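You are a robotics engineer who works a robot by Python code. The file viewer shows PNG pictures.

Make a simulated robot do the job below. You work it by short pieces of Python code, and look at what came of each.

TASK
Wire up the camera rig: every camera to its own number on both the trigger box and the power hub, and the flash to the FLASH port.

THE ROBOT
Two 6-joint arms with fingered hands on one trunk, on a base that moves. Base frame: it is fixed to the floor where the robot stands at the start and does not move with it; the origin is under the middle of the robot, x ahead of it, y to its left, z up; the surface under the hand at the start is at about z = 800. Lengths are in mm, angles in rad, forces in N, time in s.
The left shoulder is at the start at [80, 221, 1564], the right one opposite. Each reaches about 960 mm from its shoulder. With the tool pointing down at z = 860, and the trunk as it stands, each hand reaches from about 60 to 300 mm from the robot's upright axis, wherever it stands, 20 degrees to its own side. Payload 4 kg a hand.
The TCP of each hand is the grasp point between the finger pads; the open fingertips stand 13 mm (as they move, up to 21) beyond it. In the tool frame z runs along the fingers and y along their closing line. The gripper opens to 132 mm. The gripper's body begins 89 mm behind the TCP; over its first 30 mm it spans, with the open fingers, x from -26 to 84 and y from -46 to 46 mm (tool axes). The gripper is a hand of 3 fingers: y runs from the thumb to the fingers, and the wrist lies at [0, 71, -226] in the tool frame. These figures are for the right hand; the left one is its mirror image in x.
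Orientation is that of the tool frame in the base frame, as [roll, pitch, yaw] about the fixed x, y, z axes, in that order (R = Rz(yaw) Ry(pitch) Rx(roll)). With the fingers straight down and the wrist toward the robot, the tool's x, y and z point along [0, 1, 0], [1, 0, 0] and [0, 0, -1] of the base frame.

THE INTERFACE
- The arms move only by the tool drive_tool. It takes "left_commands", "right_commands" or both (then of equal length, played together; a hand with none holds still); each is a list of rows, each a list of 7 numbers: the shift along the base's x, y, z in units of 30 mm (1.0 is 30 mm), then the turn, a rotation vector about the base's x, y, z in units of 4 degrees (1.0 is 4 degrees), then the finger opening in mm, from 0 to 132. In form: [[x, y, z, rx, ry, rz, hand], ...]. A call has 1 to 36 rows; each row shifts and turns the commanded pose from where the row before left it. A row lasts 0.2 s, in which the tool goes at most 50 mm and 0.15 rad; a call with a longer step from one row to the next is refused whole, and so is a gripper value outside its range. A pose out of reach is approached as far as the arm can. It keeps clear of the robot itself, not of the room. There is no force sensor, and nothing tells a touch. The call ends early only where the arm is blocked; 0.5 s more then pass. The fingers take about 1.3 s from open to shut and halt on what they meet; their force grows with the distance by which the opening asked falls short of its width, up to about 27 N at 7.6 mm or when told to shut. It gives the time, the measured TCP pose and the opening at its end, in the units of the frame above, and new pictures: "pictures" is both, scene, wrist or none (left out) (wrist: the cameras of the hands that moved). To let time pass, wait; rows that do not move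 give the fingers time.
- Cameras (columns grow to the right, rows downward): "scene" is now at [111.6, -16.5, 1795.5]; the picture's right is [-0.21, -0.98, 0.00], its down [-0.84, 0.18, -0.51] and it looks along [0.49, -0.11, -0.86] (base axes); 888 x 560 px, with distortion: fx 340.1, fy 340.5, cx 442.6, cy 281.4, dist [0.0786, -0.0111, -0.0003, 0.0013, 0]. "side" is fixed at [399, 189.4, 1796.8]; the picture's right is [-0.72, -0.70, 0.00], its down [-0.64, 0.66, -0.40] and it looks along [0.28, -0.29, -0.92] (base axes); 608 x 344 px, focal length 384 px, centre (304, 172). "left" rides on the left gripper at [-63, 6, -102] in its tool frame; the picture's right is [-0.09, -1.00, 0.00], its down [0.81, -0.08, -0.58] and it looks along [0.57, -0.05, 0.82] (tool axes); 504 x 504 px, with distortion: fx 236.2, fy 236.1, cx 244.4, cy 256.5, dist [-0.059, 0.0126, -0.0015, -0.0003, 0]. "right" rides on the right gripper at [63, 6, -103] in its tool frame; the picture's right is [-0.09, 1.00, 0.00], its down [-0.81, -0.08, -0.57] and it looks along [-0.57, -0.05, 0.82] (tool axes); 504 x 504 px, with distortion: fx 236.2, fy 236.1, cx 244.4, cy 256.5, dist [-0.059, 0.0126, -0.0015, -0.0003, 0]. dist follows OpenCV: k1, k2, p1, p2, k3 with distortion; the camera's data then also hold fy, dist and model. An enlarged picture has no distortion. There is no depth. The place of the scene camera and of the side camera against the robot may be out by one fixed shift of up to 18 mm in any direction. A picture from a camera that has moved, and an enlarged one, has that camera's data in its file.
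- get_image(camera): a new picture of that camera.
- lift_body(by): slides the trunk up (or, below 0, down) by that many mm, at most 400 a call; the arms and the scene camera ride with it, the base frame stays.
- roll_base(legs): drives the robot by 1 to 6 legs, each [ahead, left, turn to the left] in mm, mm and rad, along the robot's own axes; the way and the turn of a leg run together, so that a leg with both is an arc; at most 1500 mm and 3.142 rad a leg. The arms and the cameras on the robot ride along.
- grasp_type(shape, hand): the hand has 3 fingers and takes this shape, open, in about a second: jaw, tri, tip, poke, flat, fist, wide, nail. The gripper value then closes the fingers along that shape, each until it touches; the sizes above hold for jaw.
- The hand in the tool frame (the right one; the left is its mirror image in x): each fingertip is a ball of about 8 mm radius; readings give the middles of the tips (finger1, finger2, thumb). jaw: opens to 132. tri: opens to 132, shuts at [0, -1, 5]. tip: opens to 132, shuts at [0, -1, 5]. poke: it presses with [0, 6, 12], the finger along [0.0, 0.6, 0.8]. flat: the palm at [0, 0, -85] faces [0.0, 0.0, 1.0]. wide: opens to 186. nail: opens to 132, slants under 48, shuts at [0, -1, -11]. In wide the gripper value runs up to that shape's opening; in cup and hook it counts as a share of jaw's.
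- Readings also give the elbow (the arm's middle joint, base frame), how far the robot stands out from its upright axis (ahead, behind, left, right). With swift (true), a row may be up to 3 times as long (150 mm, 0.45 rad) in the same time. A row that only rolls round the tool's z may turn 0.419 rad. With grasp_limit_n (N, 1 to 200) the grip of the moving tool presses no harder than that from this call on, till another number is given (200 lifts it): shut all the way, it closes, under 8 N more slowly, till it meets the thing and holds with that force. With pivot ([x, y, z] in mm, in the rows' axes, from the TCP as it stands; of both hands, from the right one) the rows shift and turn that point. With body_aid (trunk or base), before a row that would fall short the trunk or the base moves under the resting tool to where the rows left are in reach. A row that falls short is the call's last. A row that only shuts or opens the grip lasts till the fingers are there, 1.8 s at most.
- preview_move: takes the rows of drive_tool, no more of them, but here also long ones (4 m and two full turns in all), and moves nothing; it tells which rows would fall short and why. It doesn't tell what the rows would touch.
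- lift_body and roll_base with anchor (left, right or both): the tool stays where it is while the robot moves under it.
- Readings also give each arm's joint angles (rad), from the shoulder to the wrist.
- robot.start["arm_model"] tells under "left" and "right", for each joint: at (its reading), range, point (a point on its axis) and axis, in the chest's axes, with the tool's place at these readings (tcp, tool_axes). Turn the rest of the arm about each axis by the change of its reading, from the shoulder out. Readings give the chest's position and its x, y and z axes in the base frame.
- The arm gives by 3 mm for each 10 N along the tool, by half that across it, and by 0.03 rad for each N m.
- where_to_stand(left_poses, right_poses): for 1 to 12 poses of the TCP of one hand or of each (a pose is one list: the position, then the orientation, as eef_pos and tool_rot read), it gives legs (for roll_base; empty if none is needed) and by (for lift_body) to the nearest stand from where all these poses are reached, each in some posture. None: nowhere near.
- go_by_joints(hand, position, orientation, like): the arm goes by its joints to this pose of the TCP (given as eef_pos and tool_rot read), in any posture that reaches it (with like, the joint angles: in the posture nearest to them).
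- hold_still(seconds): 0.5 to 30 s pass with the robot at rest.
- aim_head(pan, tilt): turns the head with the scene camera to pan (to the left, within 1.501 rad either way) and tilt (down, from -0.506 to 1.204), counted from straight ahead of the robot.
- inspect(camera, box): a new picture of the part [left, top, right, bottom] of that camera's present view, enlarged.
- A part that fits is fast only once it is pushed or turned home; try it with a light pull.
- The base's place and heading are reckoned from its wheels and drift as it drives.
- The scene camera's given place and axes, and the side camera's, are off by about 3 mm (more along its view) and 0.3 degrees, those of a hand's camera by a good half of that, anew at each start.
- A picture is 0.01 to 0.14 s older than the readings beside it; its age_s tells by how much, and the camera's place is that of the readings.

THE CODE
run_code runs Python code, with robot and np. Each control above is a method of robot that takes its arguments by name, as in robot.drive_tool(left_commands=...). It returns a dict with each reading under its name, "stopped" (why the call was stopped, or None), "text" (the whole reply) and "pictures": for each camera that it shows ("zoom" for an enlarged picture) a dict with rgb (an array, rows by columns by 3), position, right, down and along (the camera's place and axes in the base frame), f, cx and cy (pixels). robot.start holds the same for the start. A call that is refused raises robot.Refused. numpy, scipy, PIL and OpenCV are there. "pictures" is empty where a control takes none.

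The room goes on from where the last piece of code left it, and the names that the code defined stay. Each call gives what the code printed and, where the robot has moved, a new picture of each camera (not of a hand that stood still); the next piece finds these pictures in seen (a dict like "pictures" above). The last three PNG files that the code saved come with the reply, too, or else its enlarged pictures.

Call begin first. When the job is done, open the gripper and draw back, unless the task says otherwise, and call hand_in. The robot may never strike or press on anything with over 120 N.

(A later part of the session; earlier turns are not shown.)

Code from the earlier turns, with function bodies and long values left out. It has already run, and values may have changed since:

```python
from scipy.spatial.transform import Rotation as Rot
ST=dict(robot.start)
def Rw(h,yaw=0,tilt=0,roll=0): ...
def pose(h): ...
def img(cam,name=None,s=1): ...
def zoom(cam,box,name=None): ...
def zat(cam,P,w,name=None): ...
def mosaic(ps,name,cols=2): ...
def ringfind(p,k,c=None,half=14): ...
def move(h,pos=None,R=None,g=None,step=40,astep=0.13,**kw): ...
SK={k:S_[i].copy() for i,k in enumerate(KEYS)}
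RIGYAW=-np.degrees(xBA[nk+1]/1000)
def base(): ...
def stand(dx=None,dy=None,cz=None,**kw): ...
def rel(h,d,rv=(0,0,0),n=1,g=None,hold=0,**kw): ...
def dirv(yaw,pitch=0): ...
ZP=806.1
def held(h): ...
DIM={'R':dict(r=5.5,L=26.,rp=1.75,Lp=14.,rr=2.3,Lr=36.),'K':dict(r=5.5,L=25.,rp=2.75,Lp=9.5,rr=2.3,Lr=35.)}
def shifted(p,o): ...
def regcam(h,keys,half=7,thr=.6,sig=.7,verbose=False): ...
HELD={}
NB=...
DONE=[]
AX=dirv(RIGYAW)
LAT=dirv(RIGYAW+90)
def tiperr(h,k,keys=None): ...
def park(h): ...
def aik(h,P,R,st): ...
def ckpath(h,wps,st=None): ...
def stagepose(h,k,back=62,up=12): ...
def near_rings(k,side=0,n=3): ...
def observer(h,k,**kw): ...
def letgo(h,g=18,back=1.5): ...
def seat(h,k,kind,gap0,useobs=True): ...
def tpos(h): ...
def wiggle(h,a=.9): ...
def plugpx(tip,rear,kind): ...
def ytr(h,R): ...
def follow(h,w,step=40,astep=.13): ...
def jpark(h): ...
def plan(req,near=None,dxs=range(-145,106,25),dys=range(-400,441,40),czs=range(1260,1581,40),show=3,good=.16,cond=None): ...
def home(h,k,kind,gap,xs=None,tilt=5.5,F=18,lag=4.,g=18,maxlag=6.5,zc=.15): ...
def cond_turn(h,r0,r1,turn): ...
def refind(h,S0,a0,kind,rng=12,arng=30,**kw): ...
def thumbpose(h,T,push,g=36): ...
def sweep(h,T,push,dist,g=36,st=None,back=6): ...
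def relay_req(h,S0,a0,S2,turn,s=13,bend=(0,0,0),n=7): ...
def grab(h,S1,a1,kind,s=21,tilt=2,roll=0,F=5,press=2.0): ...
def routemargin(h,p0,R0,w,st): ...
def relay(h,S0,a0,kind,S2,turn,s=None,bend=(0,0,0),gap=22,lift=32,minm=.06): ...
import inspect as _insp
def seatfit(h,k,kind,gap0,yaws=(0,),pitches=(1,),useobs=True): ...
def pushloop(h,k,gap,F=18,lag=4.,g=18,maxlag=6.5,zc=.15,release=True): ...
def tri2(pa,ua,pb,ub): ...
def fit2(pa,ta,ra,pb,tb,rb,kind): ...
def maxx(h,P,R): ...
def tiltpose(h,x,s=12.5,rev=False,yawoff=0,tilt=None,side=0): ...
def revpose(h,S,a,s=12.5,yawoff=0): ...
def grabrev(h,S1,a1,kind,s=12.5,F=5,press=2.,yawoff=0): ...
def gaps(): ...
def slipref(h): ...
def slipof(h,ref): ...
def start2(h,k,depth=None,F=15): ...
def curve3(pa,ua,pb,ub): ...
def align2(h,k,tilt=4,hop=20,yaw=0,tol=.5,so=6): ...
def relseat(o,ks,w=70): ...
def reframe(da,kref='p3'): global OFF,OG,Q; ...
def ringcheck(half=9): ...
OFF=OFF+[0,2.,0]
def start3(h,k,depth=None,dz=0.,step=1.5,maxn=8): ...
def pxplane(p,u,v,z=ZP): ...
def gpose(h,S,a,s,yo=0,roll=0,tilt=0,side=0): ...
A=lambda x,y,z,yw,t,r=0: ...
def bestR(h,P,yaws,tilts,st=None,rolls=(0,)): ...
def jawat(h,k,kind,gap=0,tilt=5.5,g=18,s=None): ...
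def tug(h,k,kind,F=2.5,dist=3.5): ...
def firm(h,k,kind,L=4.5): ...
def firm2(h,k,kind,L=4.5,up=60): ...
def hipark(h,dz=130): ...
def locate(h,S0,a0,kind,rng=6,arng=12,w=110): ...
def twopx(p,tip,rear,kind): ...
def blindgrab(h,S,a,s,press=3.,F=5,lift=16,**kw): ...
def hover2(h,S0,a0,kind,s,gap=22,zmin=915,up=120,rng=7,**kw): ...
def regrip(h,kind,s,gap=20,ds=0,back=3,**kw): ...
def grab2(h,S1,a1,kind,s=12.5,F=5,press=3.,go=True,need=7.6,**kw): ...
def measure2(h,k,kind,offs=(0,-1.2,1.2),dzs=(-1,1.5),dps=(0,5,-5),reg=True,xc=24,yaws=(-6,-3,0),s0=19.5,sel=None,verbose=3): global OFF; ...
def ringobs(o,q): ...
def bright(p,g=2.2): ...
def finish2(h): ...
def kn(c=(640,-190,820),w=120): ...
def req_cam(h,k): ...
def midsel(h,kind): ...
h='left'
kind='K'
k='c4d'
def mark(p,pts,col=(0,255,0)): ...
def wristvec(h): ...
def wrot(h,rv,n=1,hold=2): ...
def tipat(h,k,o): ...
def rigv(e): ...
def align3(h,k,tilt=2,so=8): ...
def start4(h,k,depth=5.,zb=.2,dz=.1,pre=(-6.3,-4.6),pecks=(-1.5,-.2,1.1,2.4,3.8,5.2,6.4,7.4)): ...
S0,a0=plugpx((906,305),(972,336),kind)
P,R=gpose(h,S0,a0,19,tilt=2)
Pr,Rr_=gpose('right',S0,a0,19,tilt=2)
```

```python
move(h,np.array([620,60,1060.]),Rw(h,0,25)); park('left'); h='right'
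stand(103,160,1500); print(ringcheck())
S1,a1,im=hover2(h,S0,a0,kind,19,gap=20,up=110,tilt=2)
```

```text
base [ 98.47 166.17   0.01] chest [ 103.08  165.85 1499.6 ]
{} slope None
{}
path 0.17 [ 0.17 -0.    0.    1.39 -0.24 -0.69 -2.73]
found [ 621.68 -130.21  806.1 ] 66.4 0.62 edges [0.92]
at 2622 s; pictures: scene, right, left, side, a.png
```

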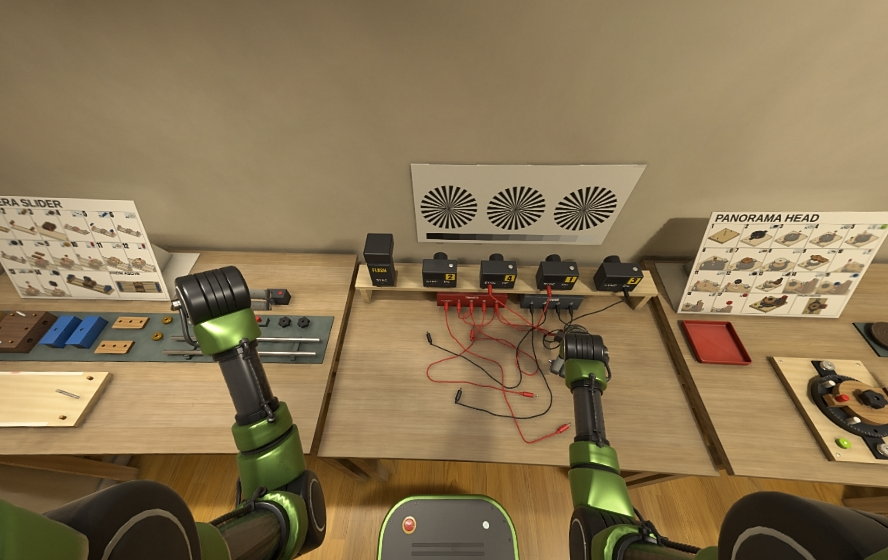

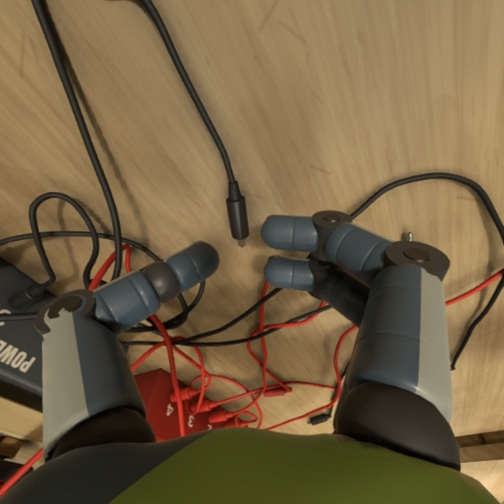

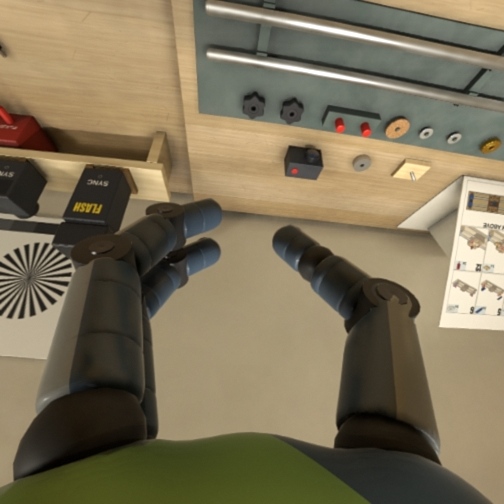

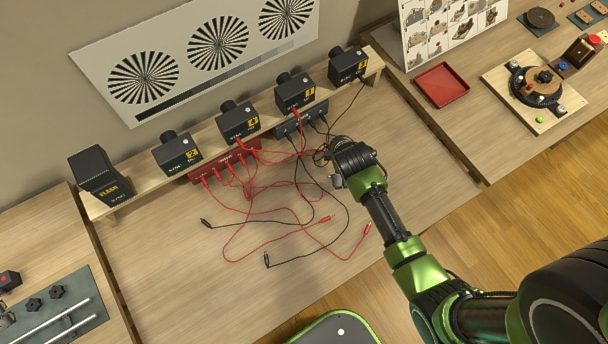

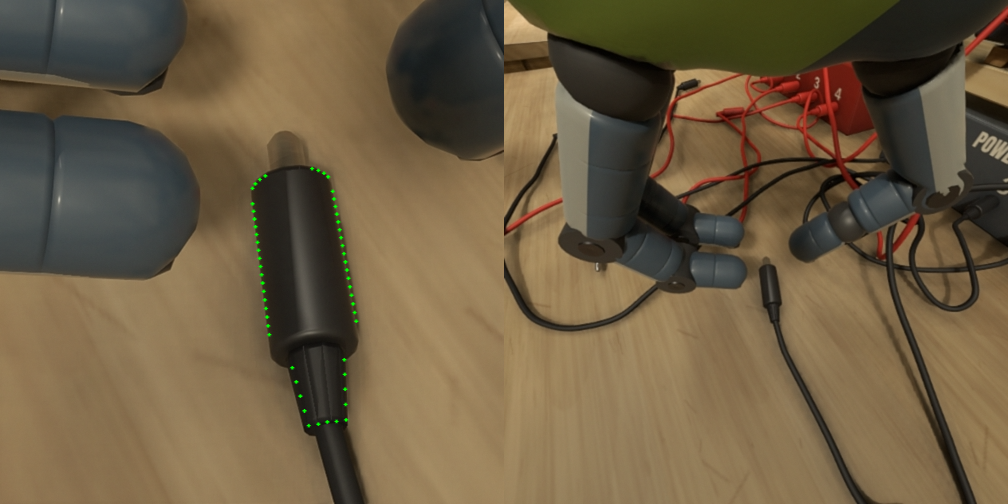

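```python
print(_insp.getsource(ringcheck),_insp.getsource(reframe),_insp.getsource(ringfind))
for q in ['Fs','c2s','c2d','c4d','c1d','c3s']:
    p=shifted(zat('scene',SK[q]-OFF,40),OFF); P,s,im=ringfind(p,q,half=14); print(q,P-SK[q],round(s,2))
```

```text
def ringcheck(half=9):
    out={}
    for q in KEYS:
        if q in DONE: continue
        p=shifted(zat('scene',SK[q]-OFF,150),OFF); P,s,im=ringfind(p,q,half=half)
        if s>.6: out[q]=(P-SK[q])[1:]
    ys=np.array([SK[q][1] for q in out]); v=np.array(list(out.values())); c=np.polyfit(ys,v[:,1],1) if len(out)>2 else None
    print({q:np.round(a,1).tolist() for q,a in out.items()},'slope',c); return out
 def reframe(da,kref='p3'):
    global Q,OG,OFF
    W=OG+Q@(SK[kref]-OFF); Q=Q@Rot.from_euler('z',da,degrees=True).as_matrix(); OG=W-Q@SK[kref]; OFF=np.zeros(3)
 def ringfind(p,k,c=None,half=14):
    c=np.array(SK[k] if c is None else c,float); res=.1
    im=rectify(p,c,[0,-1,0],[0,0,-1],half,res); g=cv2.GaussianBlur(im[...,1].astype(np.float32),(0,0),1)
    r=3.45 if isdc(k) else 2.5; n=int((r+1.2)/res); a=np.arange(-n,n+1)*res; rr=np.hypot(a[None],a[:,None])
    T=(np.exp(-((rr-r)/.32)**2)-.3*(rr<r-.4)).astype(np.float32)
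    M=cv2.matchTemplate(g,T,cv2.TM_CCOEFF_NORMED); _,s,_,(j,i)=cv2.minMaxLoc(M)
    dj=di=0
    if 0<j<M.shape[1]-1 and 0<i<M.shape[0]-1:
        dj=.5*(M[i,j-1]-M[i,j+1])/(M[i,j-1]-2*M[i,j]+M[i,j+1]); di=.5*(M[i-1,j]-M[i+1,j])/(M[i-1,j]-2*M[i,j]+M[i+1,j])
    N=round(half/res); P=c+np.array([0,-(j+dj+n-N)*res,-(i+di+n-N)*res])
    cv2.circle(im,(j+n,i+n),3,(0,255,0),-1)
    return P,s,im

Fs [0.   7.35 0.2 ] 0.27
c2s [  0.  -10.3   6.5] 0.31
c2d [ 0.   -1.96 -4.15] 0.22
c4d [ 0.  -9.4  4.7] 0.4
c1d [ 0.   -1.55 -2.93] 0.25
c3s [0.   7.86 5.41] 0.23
at 2622 s; pictures: 4090_zoom.png, 4092_zoom.png, 4094_zoom.png
```

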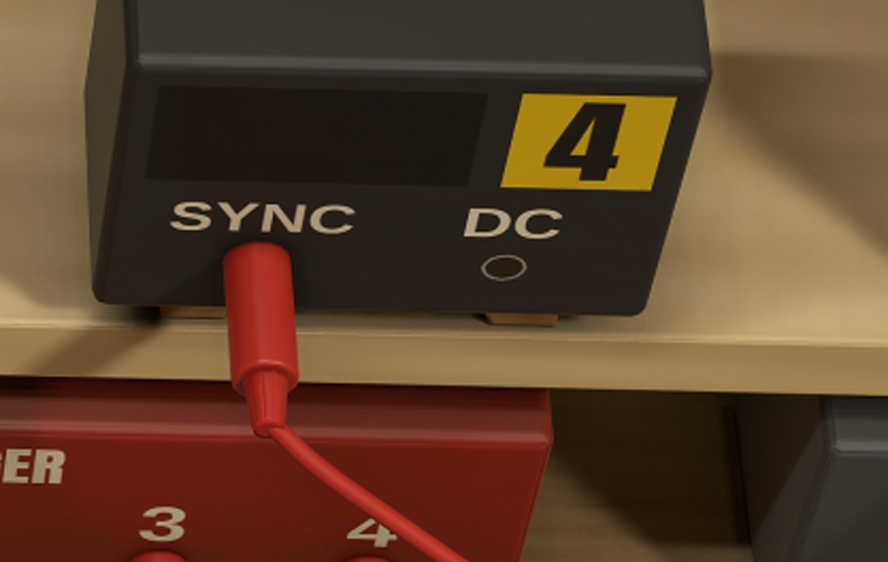

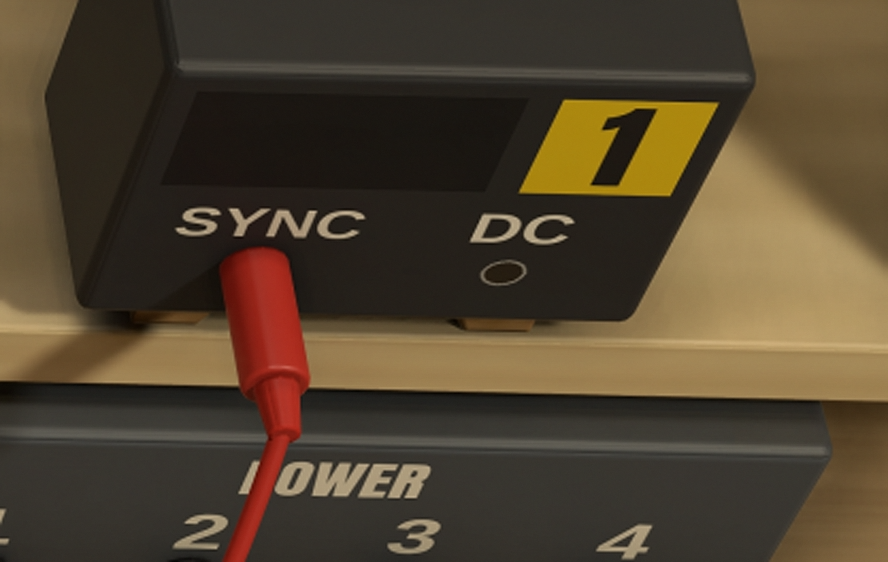

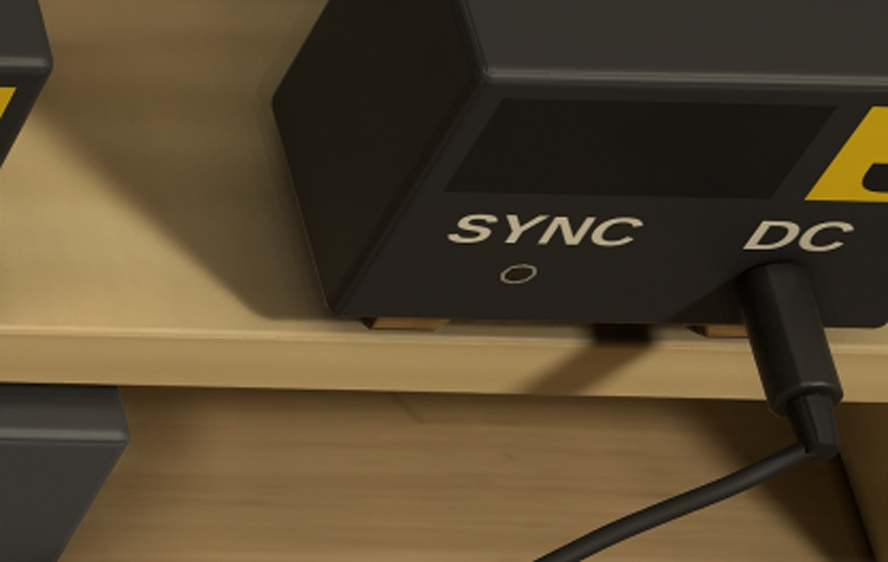

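```python
out=ringcheck(half=20); mosaic([img('left')],'a.png')
```

```text
{'Fs': [-12.3, 8.2], 'c2s': [-10.9, 6.7], 'c2d': [-10.5, 6.4], 'c4d': [-9.9, 4.8], 'c1d': [-10.1, 3.2], 'c3s': [-10.9, 2.0]} slope [0.01 4.66]
at 2622 s; pictures: a.png
```

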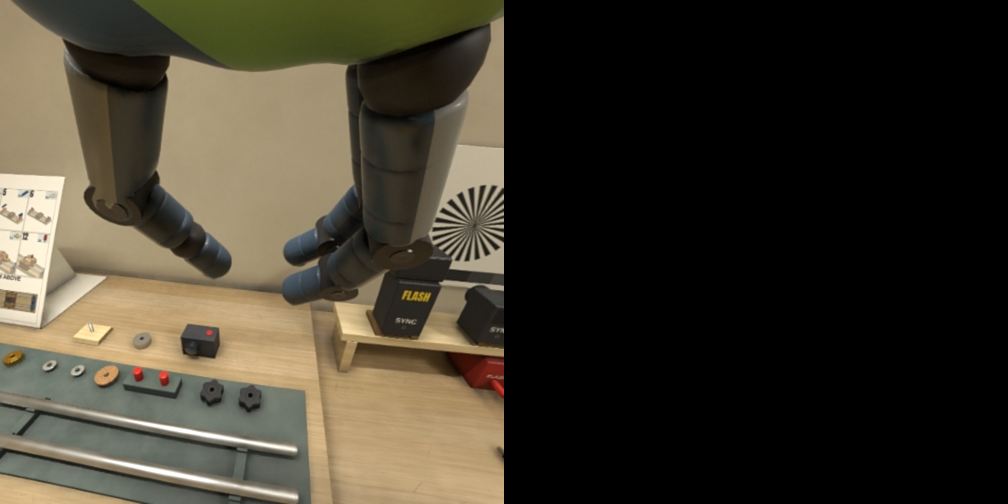

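```python
OFF=OFF-np.array([2.6,-10.2,0]); reframe(-.45); out=ringcheck(half=9); print(base(),pose(h)[0])
observer(h,k,dz=80,cx=700); o2,k2=regcam('left',near_rings(k,1),thr=.5,half=9,sig=3); print(o2,k2)
p0,R0=pose(h); y=ytr(h,R0)[0]
S1,a1,sc,p,im=locate(h,np.r_[(p0+19*dirv(y))[:2],ZP],y+1,kind,rng=9); print(S1,a1,sc); mosaic([im,img('left')],'a.png')
```

```text
{'Fs': [0.1, -1.3], 'c2s': [-0.3, -1.1], 'c2d': [-0.4, -0.9], 'c4d': [-0.9, -0.8], 'c1d': [-1.6, -0.5], 'c3s': [-2.2, -0.3]} slope [-0.   -0.71]
[ 91.34 173.8    0.02] [ 607.65 -129.78  837.7 ]
obs path 0.17
[1.09 0.18 0.73] ['c4d']
[ 616.88 -118.49  806.1 ] 66.78671328483158 0.6181818181818182
at 2627 s; pictures: scene, left, side, a.png
```

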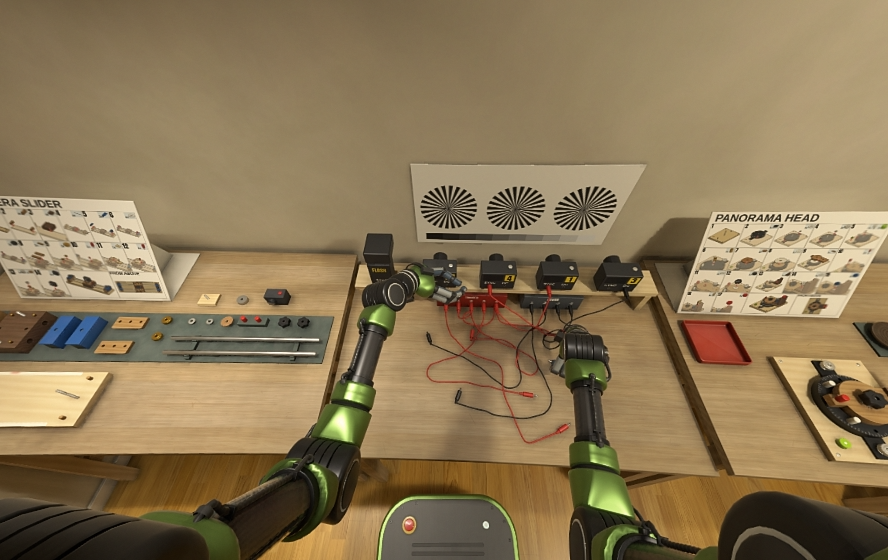

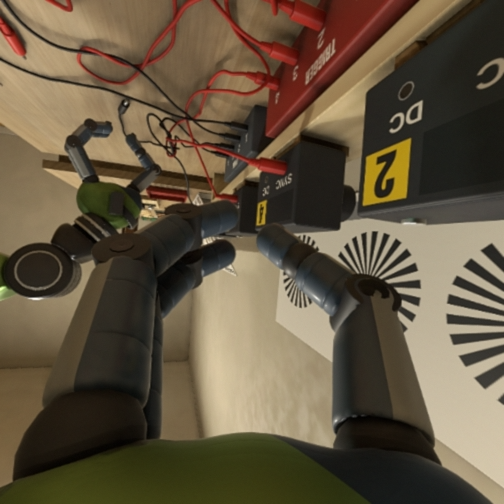

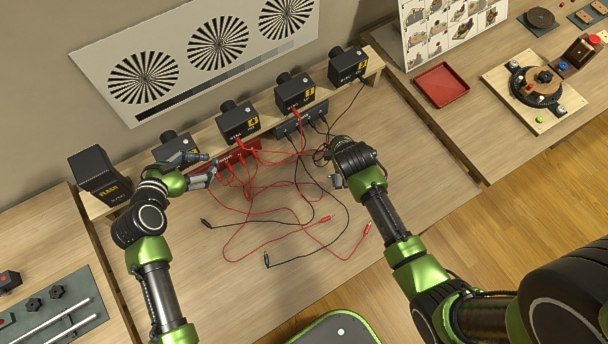

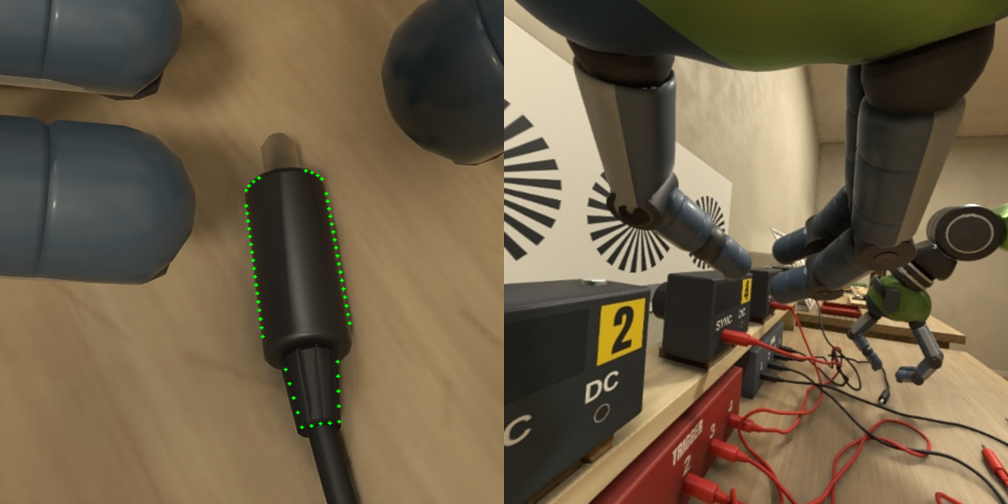

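```python
gi=grab2(h,S1,a1,kind,s=18.8,tilt=2,press=3.6,F=5.5); mosaic(gi,'a.png',3)
```

```text
grab [ 616.33 -118.1   806.1 ] 67.0 0.87 0.94 [  1.22  -0.79 -12.93]
grab [ 617.04 -118.29  806.1 ] 66.7 0.91 0.93 [-0.13 -0.06 -7.46]
down [ 609.98 -135.38  796.7 ]
shut [ 610.93 -136.27  797.7 ] 7.7
gap 7.7
at 2634 s; pictures: scene, right, side, a.png
```

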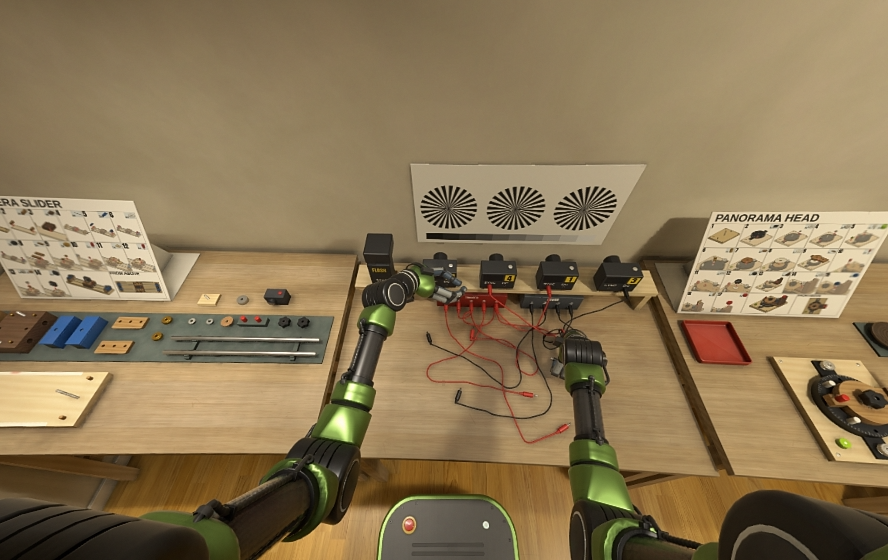

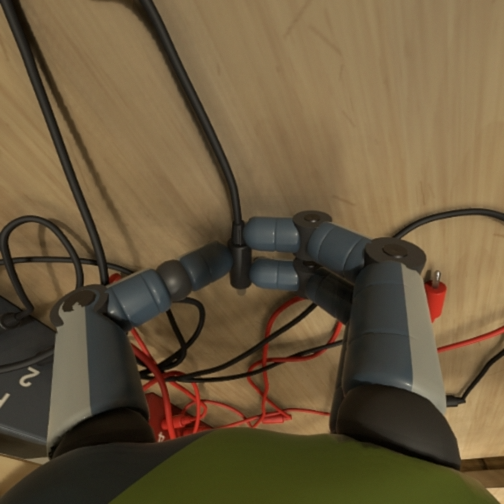

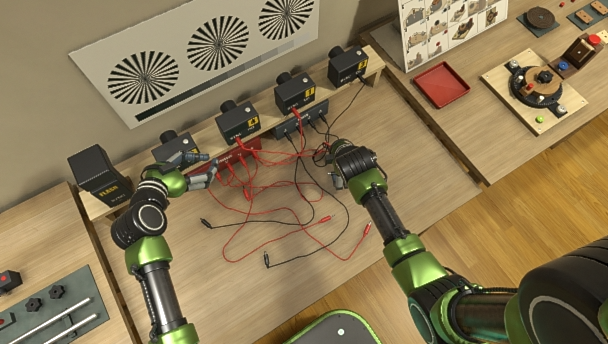

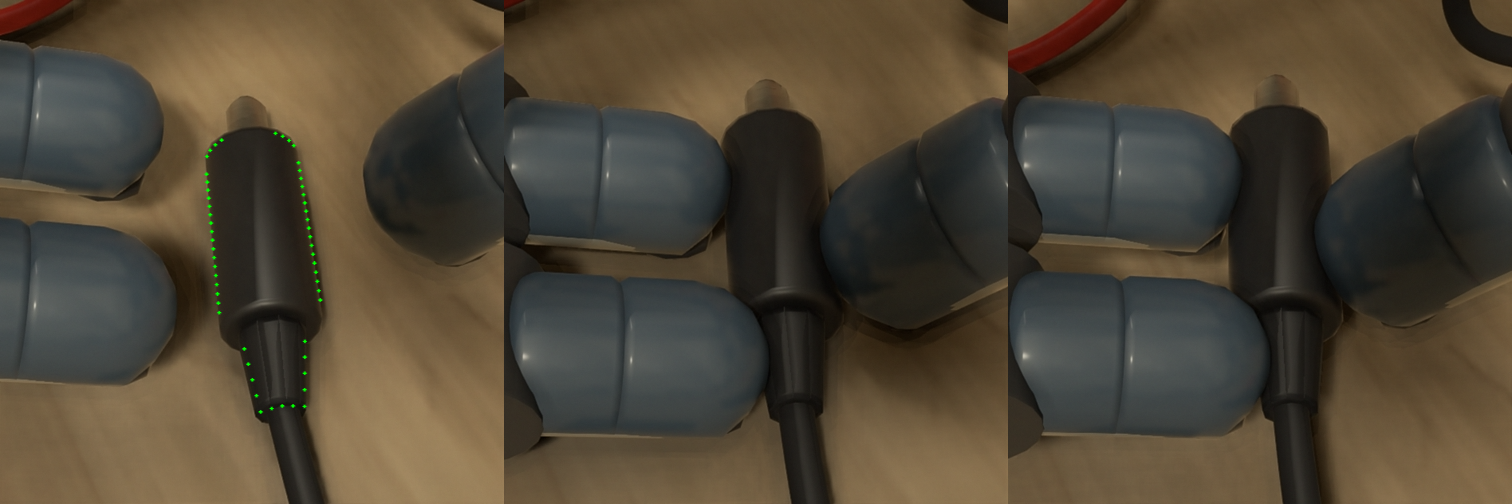

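```python
P,R=stagepose(h,k,up=5,back=34); y0,t0,r0=ytr(h,R); print(P,y0,t0,r0)
w=[A(605,-100,840,58,1),A(625,-30,875,38,1,r0/2),A(680,8,918,18,2,r0),(P,Rw(h,8,2,r0))]; m=ckpath(h,w); print(m); assert m[0]>0.03
follow(h,w,step=18,astep=.08); rel(h,[0,0,0],hold=1); print(ST[h+'_finger_gap'])
ims=measure2(h,k,kind); mosaic(ims,'a.png',2); print(tiperr(h,k)[:2])
```

```text
[729.05  16.35 924.94] 1.69814880000631 3.0000000000000004 11.000000000000004
(0.24, array([-0.16,  0.49,  0.  ,  1.12, -0.51, -1.59, -1.55]))
7.7
reg [ 1.43 -1.    0.8 ] ['c4d'] [ 1.49 -0.81  0.7 ] ['c4d']
in hand [-19.88  -3.32  -7.79] tip [-29.35  -3.93  -8.2 ] [3.63 3.58] q 0.91 [0.9 0.9] 0
in hand [-19.86  -3.33  -7.79] tip [-29.33  -3.92  -8.21] [3.75 3.62] q 0.91 [0.9  0.89] 0
in hand [-19.95  -3.33  -7.73] tip [-29.42  -3.92  -8.16] [3.71 3.74] q 0.86 [0.9  0.92] 0
(array([-39.96,  -0.84,   7.65]), array([3.63, 3.58]))
at 2638 s; pictures: scene, right, side, a.png
```

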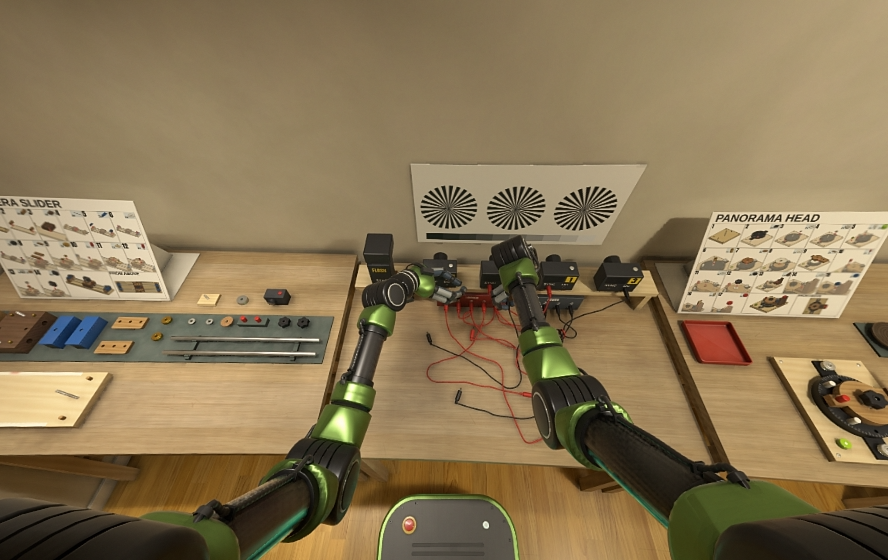

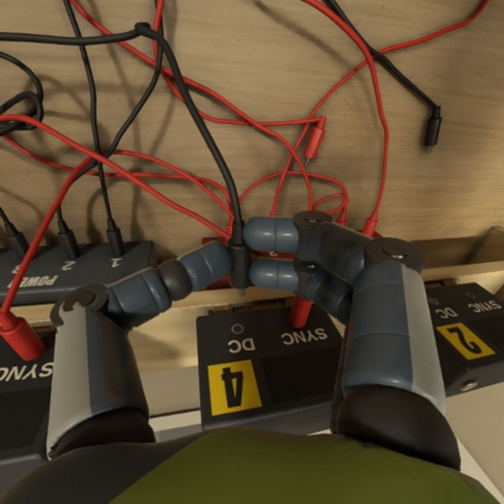

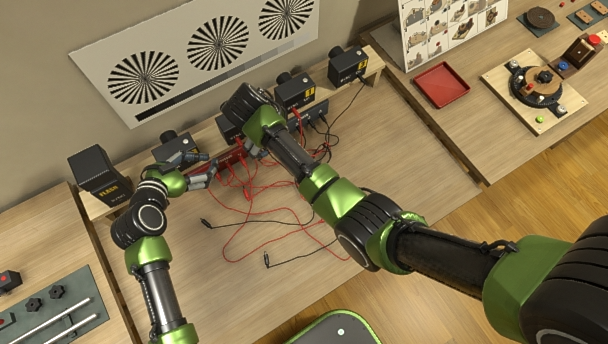

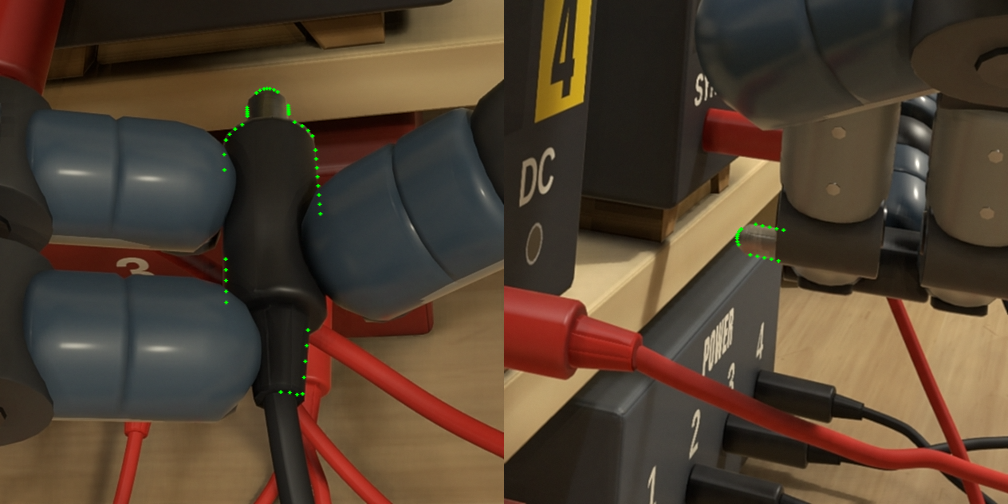

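```python
align3(h,k,tilt=2); dp,sl,ims=start4(h,k,depth=4.6); print(dp,sl); mosaic([bright(i) for i in ims[-6:]],'a.png',3)
```

```text
align [-39.96  -0.84   7.65] [3.63 3.58] hand [ 3.7  2.  11.1]
pre [-6.93 -0.11 -0.23]
pre [-5.83 -0.47 -0.08]
pre [-4.28  0.76  0.07]
-1.5:[0.5 0.3 0.6] s0.0 g7.7 | -0.2:[1.0 0.3 0.4] s0.0 g7.7 | 1.1:[2.1 0.3 0.4] s0.1 g7.6 | 2.4:[2.7 0.1 1.4] s0.3 g7.6 | 3.8:[2.9 1.0 0.9] s0.4 g7.6 | 5.2:[4.4 -0.3 1.5] s1.0 g7.6 | 6.4:[5.2 -0.1 1.3] s1.6 g7.5
3.551141581913134 1.6209974873132902
at 2646 s; pictures: scene, right, side, a.png
```

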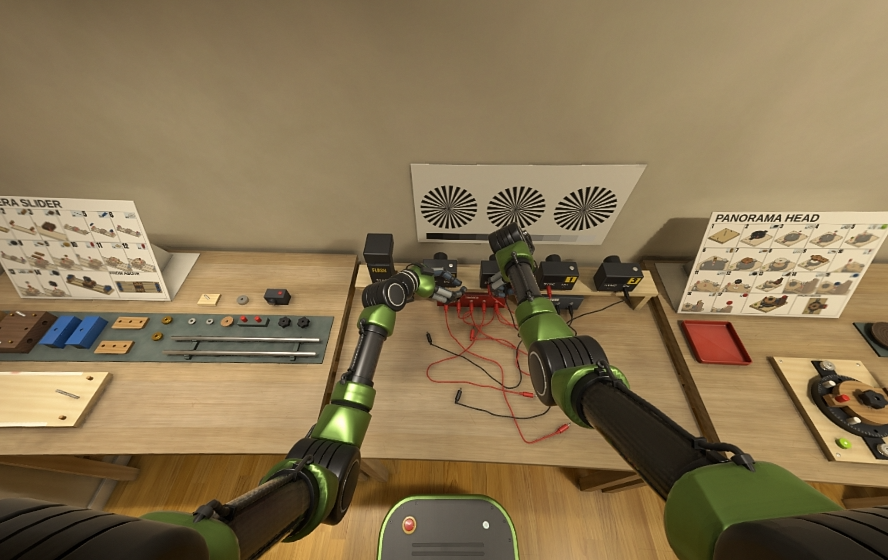

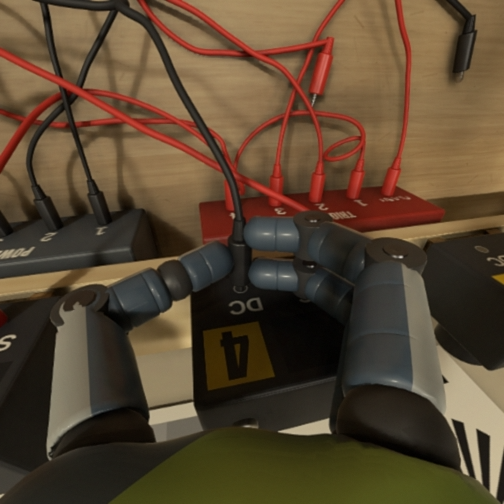

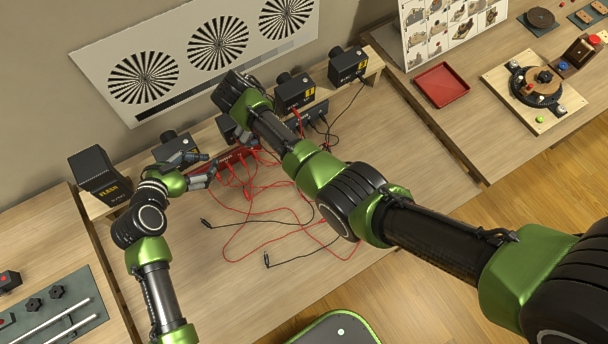

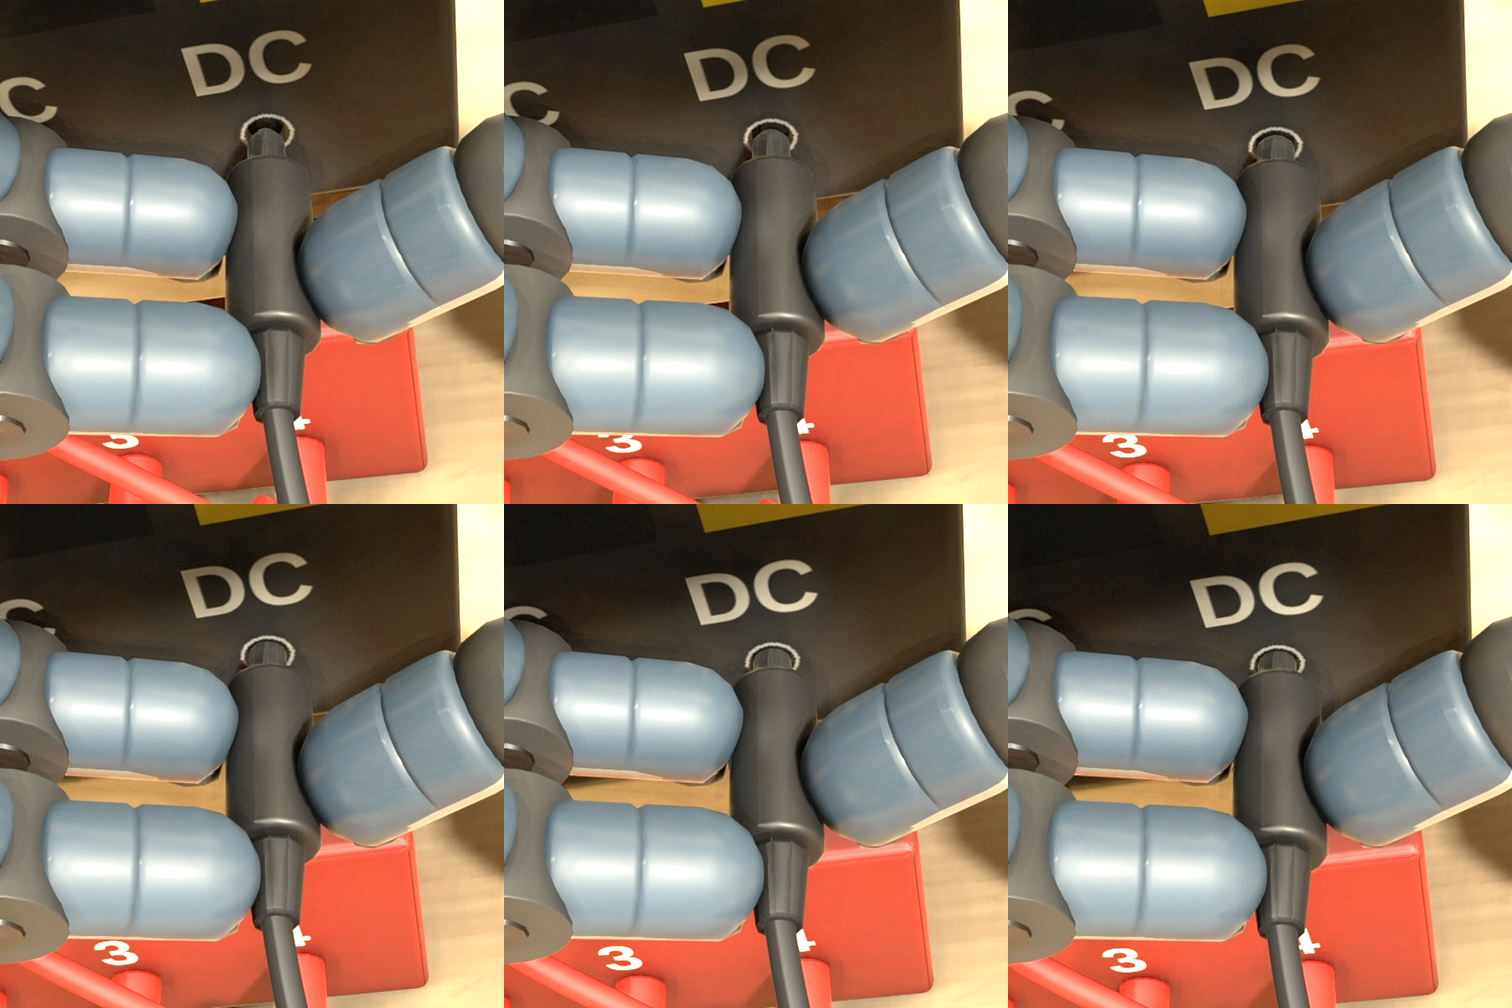

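```python
ref=slipref(h); x0=tpos(h); rel(h,[0.3,0,-.9],hold=1); wiggle(h,.7); sl2,q,p=slipof(h,ref); d=tpos(h)-x0; print(d,sl2,'depth',dp+d@AX-sl2,ST[h+'_finger_gap']); mosaic([bright(ref[0]),bright(p)],'a.png')
```

```text
[ 0.68  0.97 -0.3 ] 0.14736340793757183 depth 4.068215073407088 7.5
at 2649 s; pictures: scene, side, a.png
```

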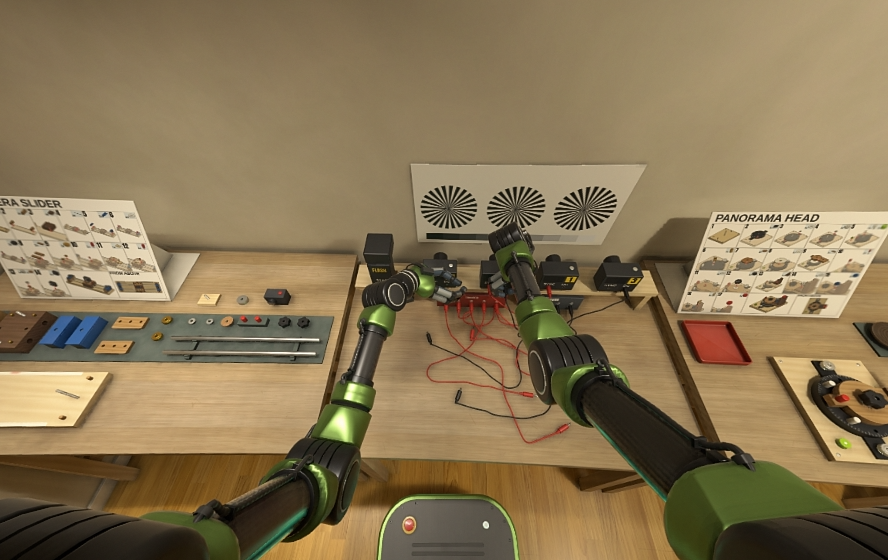

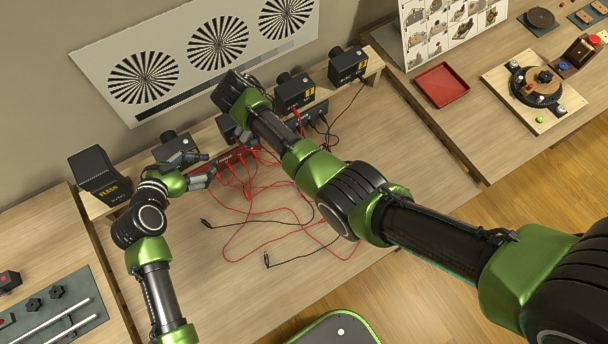

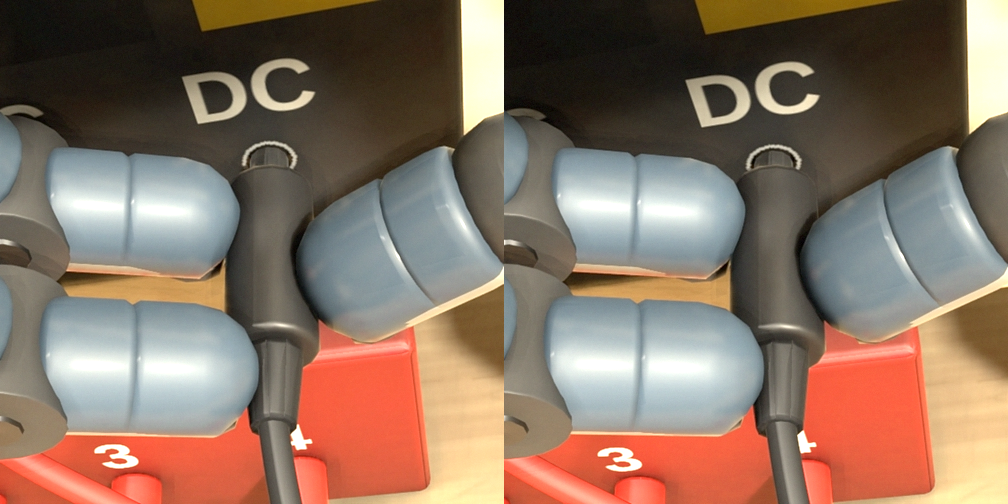

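```python
rel(h,[1.0,0,-.2],hold=1); wiggle(h,.7); sl2,q,p=slipof(h,ref); d=tpos(h)-x0; print(d,sl2,'depth',dp+d@AX-sl2,ST[h+'_finger_gap'])
letgo(h,back=.5); gap,xs,ims=seatfit(h,k,kind,5.3,yaws=(0,5),pitches=(1,7)); mosaic([bright(p)]+ims,'a.png',3)
```

```text
[ 1.49  0.19 -1.14] 0.7368170396878592 depth 4.3032833324461786 7.6
seat c4d gap 6.5 lat 0.5 z -0.6 angles [-1.33  5.14] tip [2.99 0.34 0.21] q 0.92 sc 1.85 [] []
at 2658 s; pictures: scene, right, side, a.png
```

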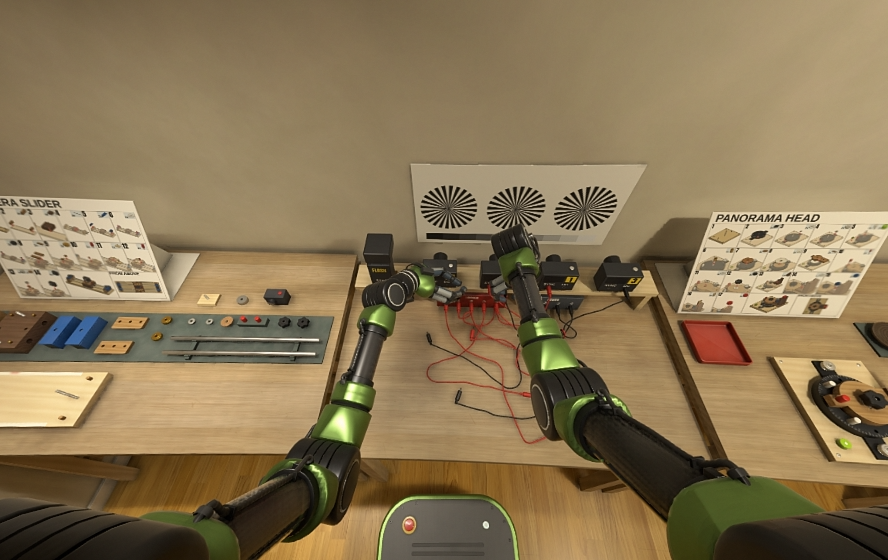

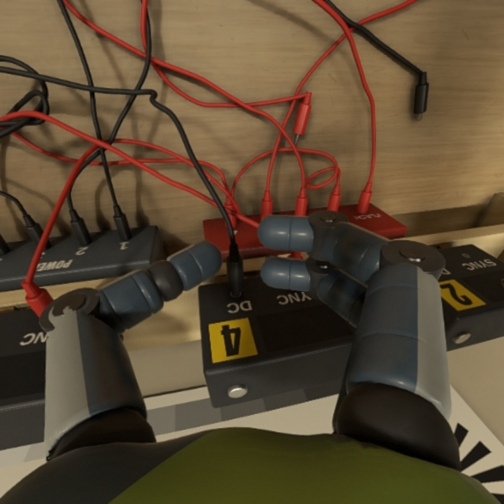

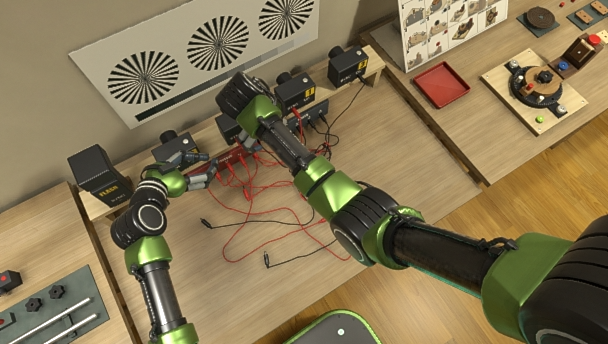

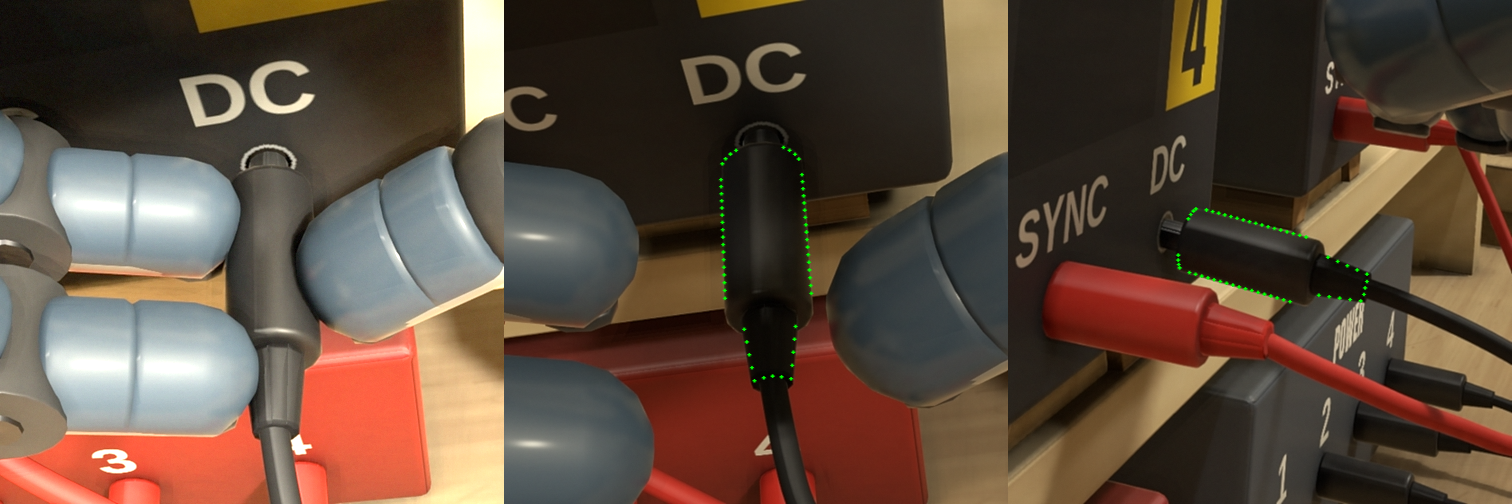

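```python
ims=home(h,k,kind,gap,xs); gap,xs,im2=seat(h,k,kind,0); mosaic([bright(i) for i in ims]+im2,'a.png',2)
```

```text
regrip error [-0.12 -0.04 -0.47] [ 0.46 -0.69  0.46] droop [ 0.    0.28 -2.67]
push 6.0:[3.9, -0.7, 0.0] 9.4:[5.6, -0.9, 0.3] 10.8:[6.1, -1.0, 0.7] gap was 5.8 4.0
seat c4d gap 0.7 lat 0.3 z -0.0 angles [-1.02  0.02] q 0.88 [] []
at 2687 s; pictures: scene, right, side, a.png
```

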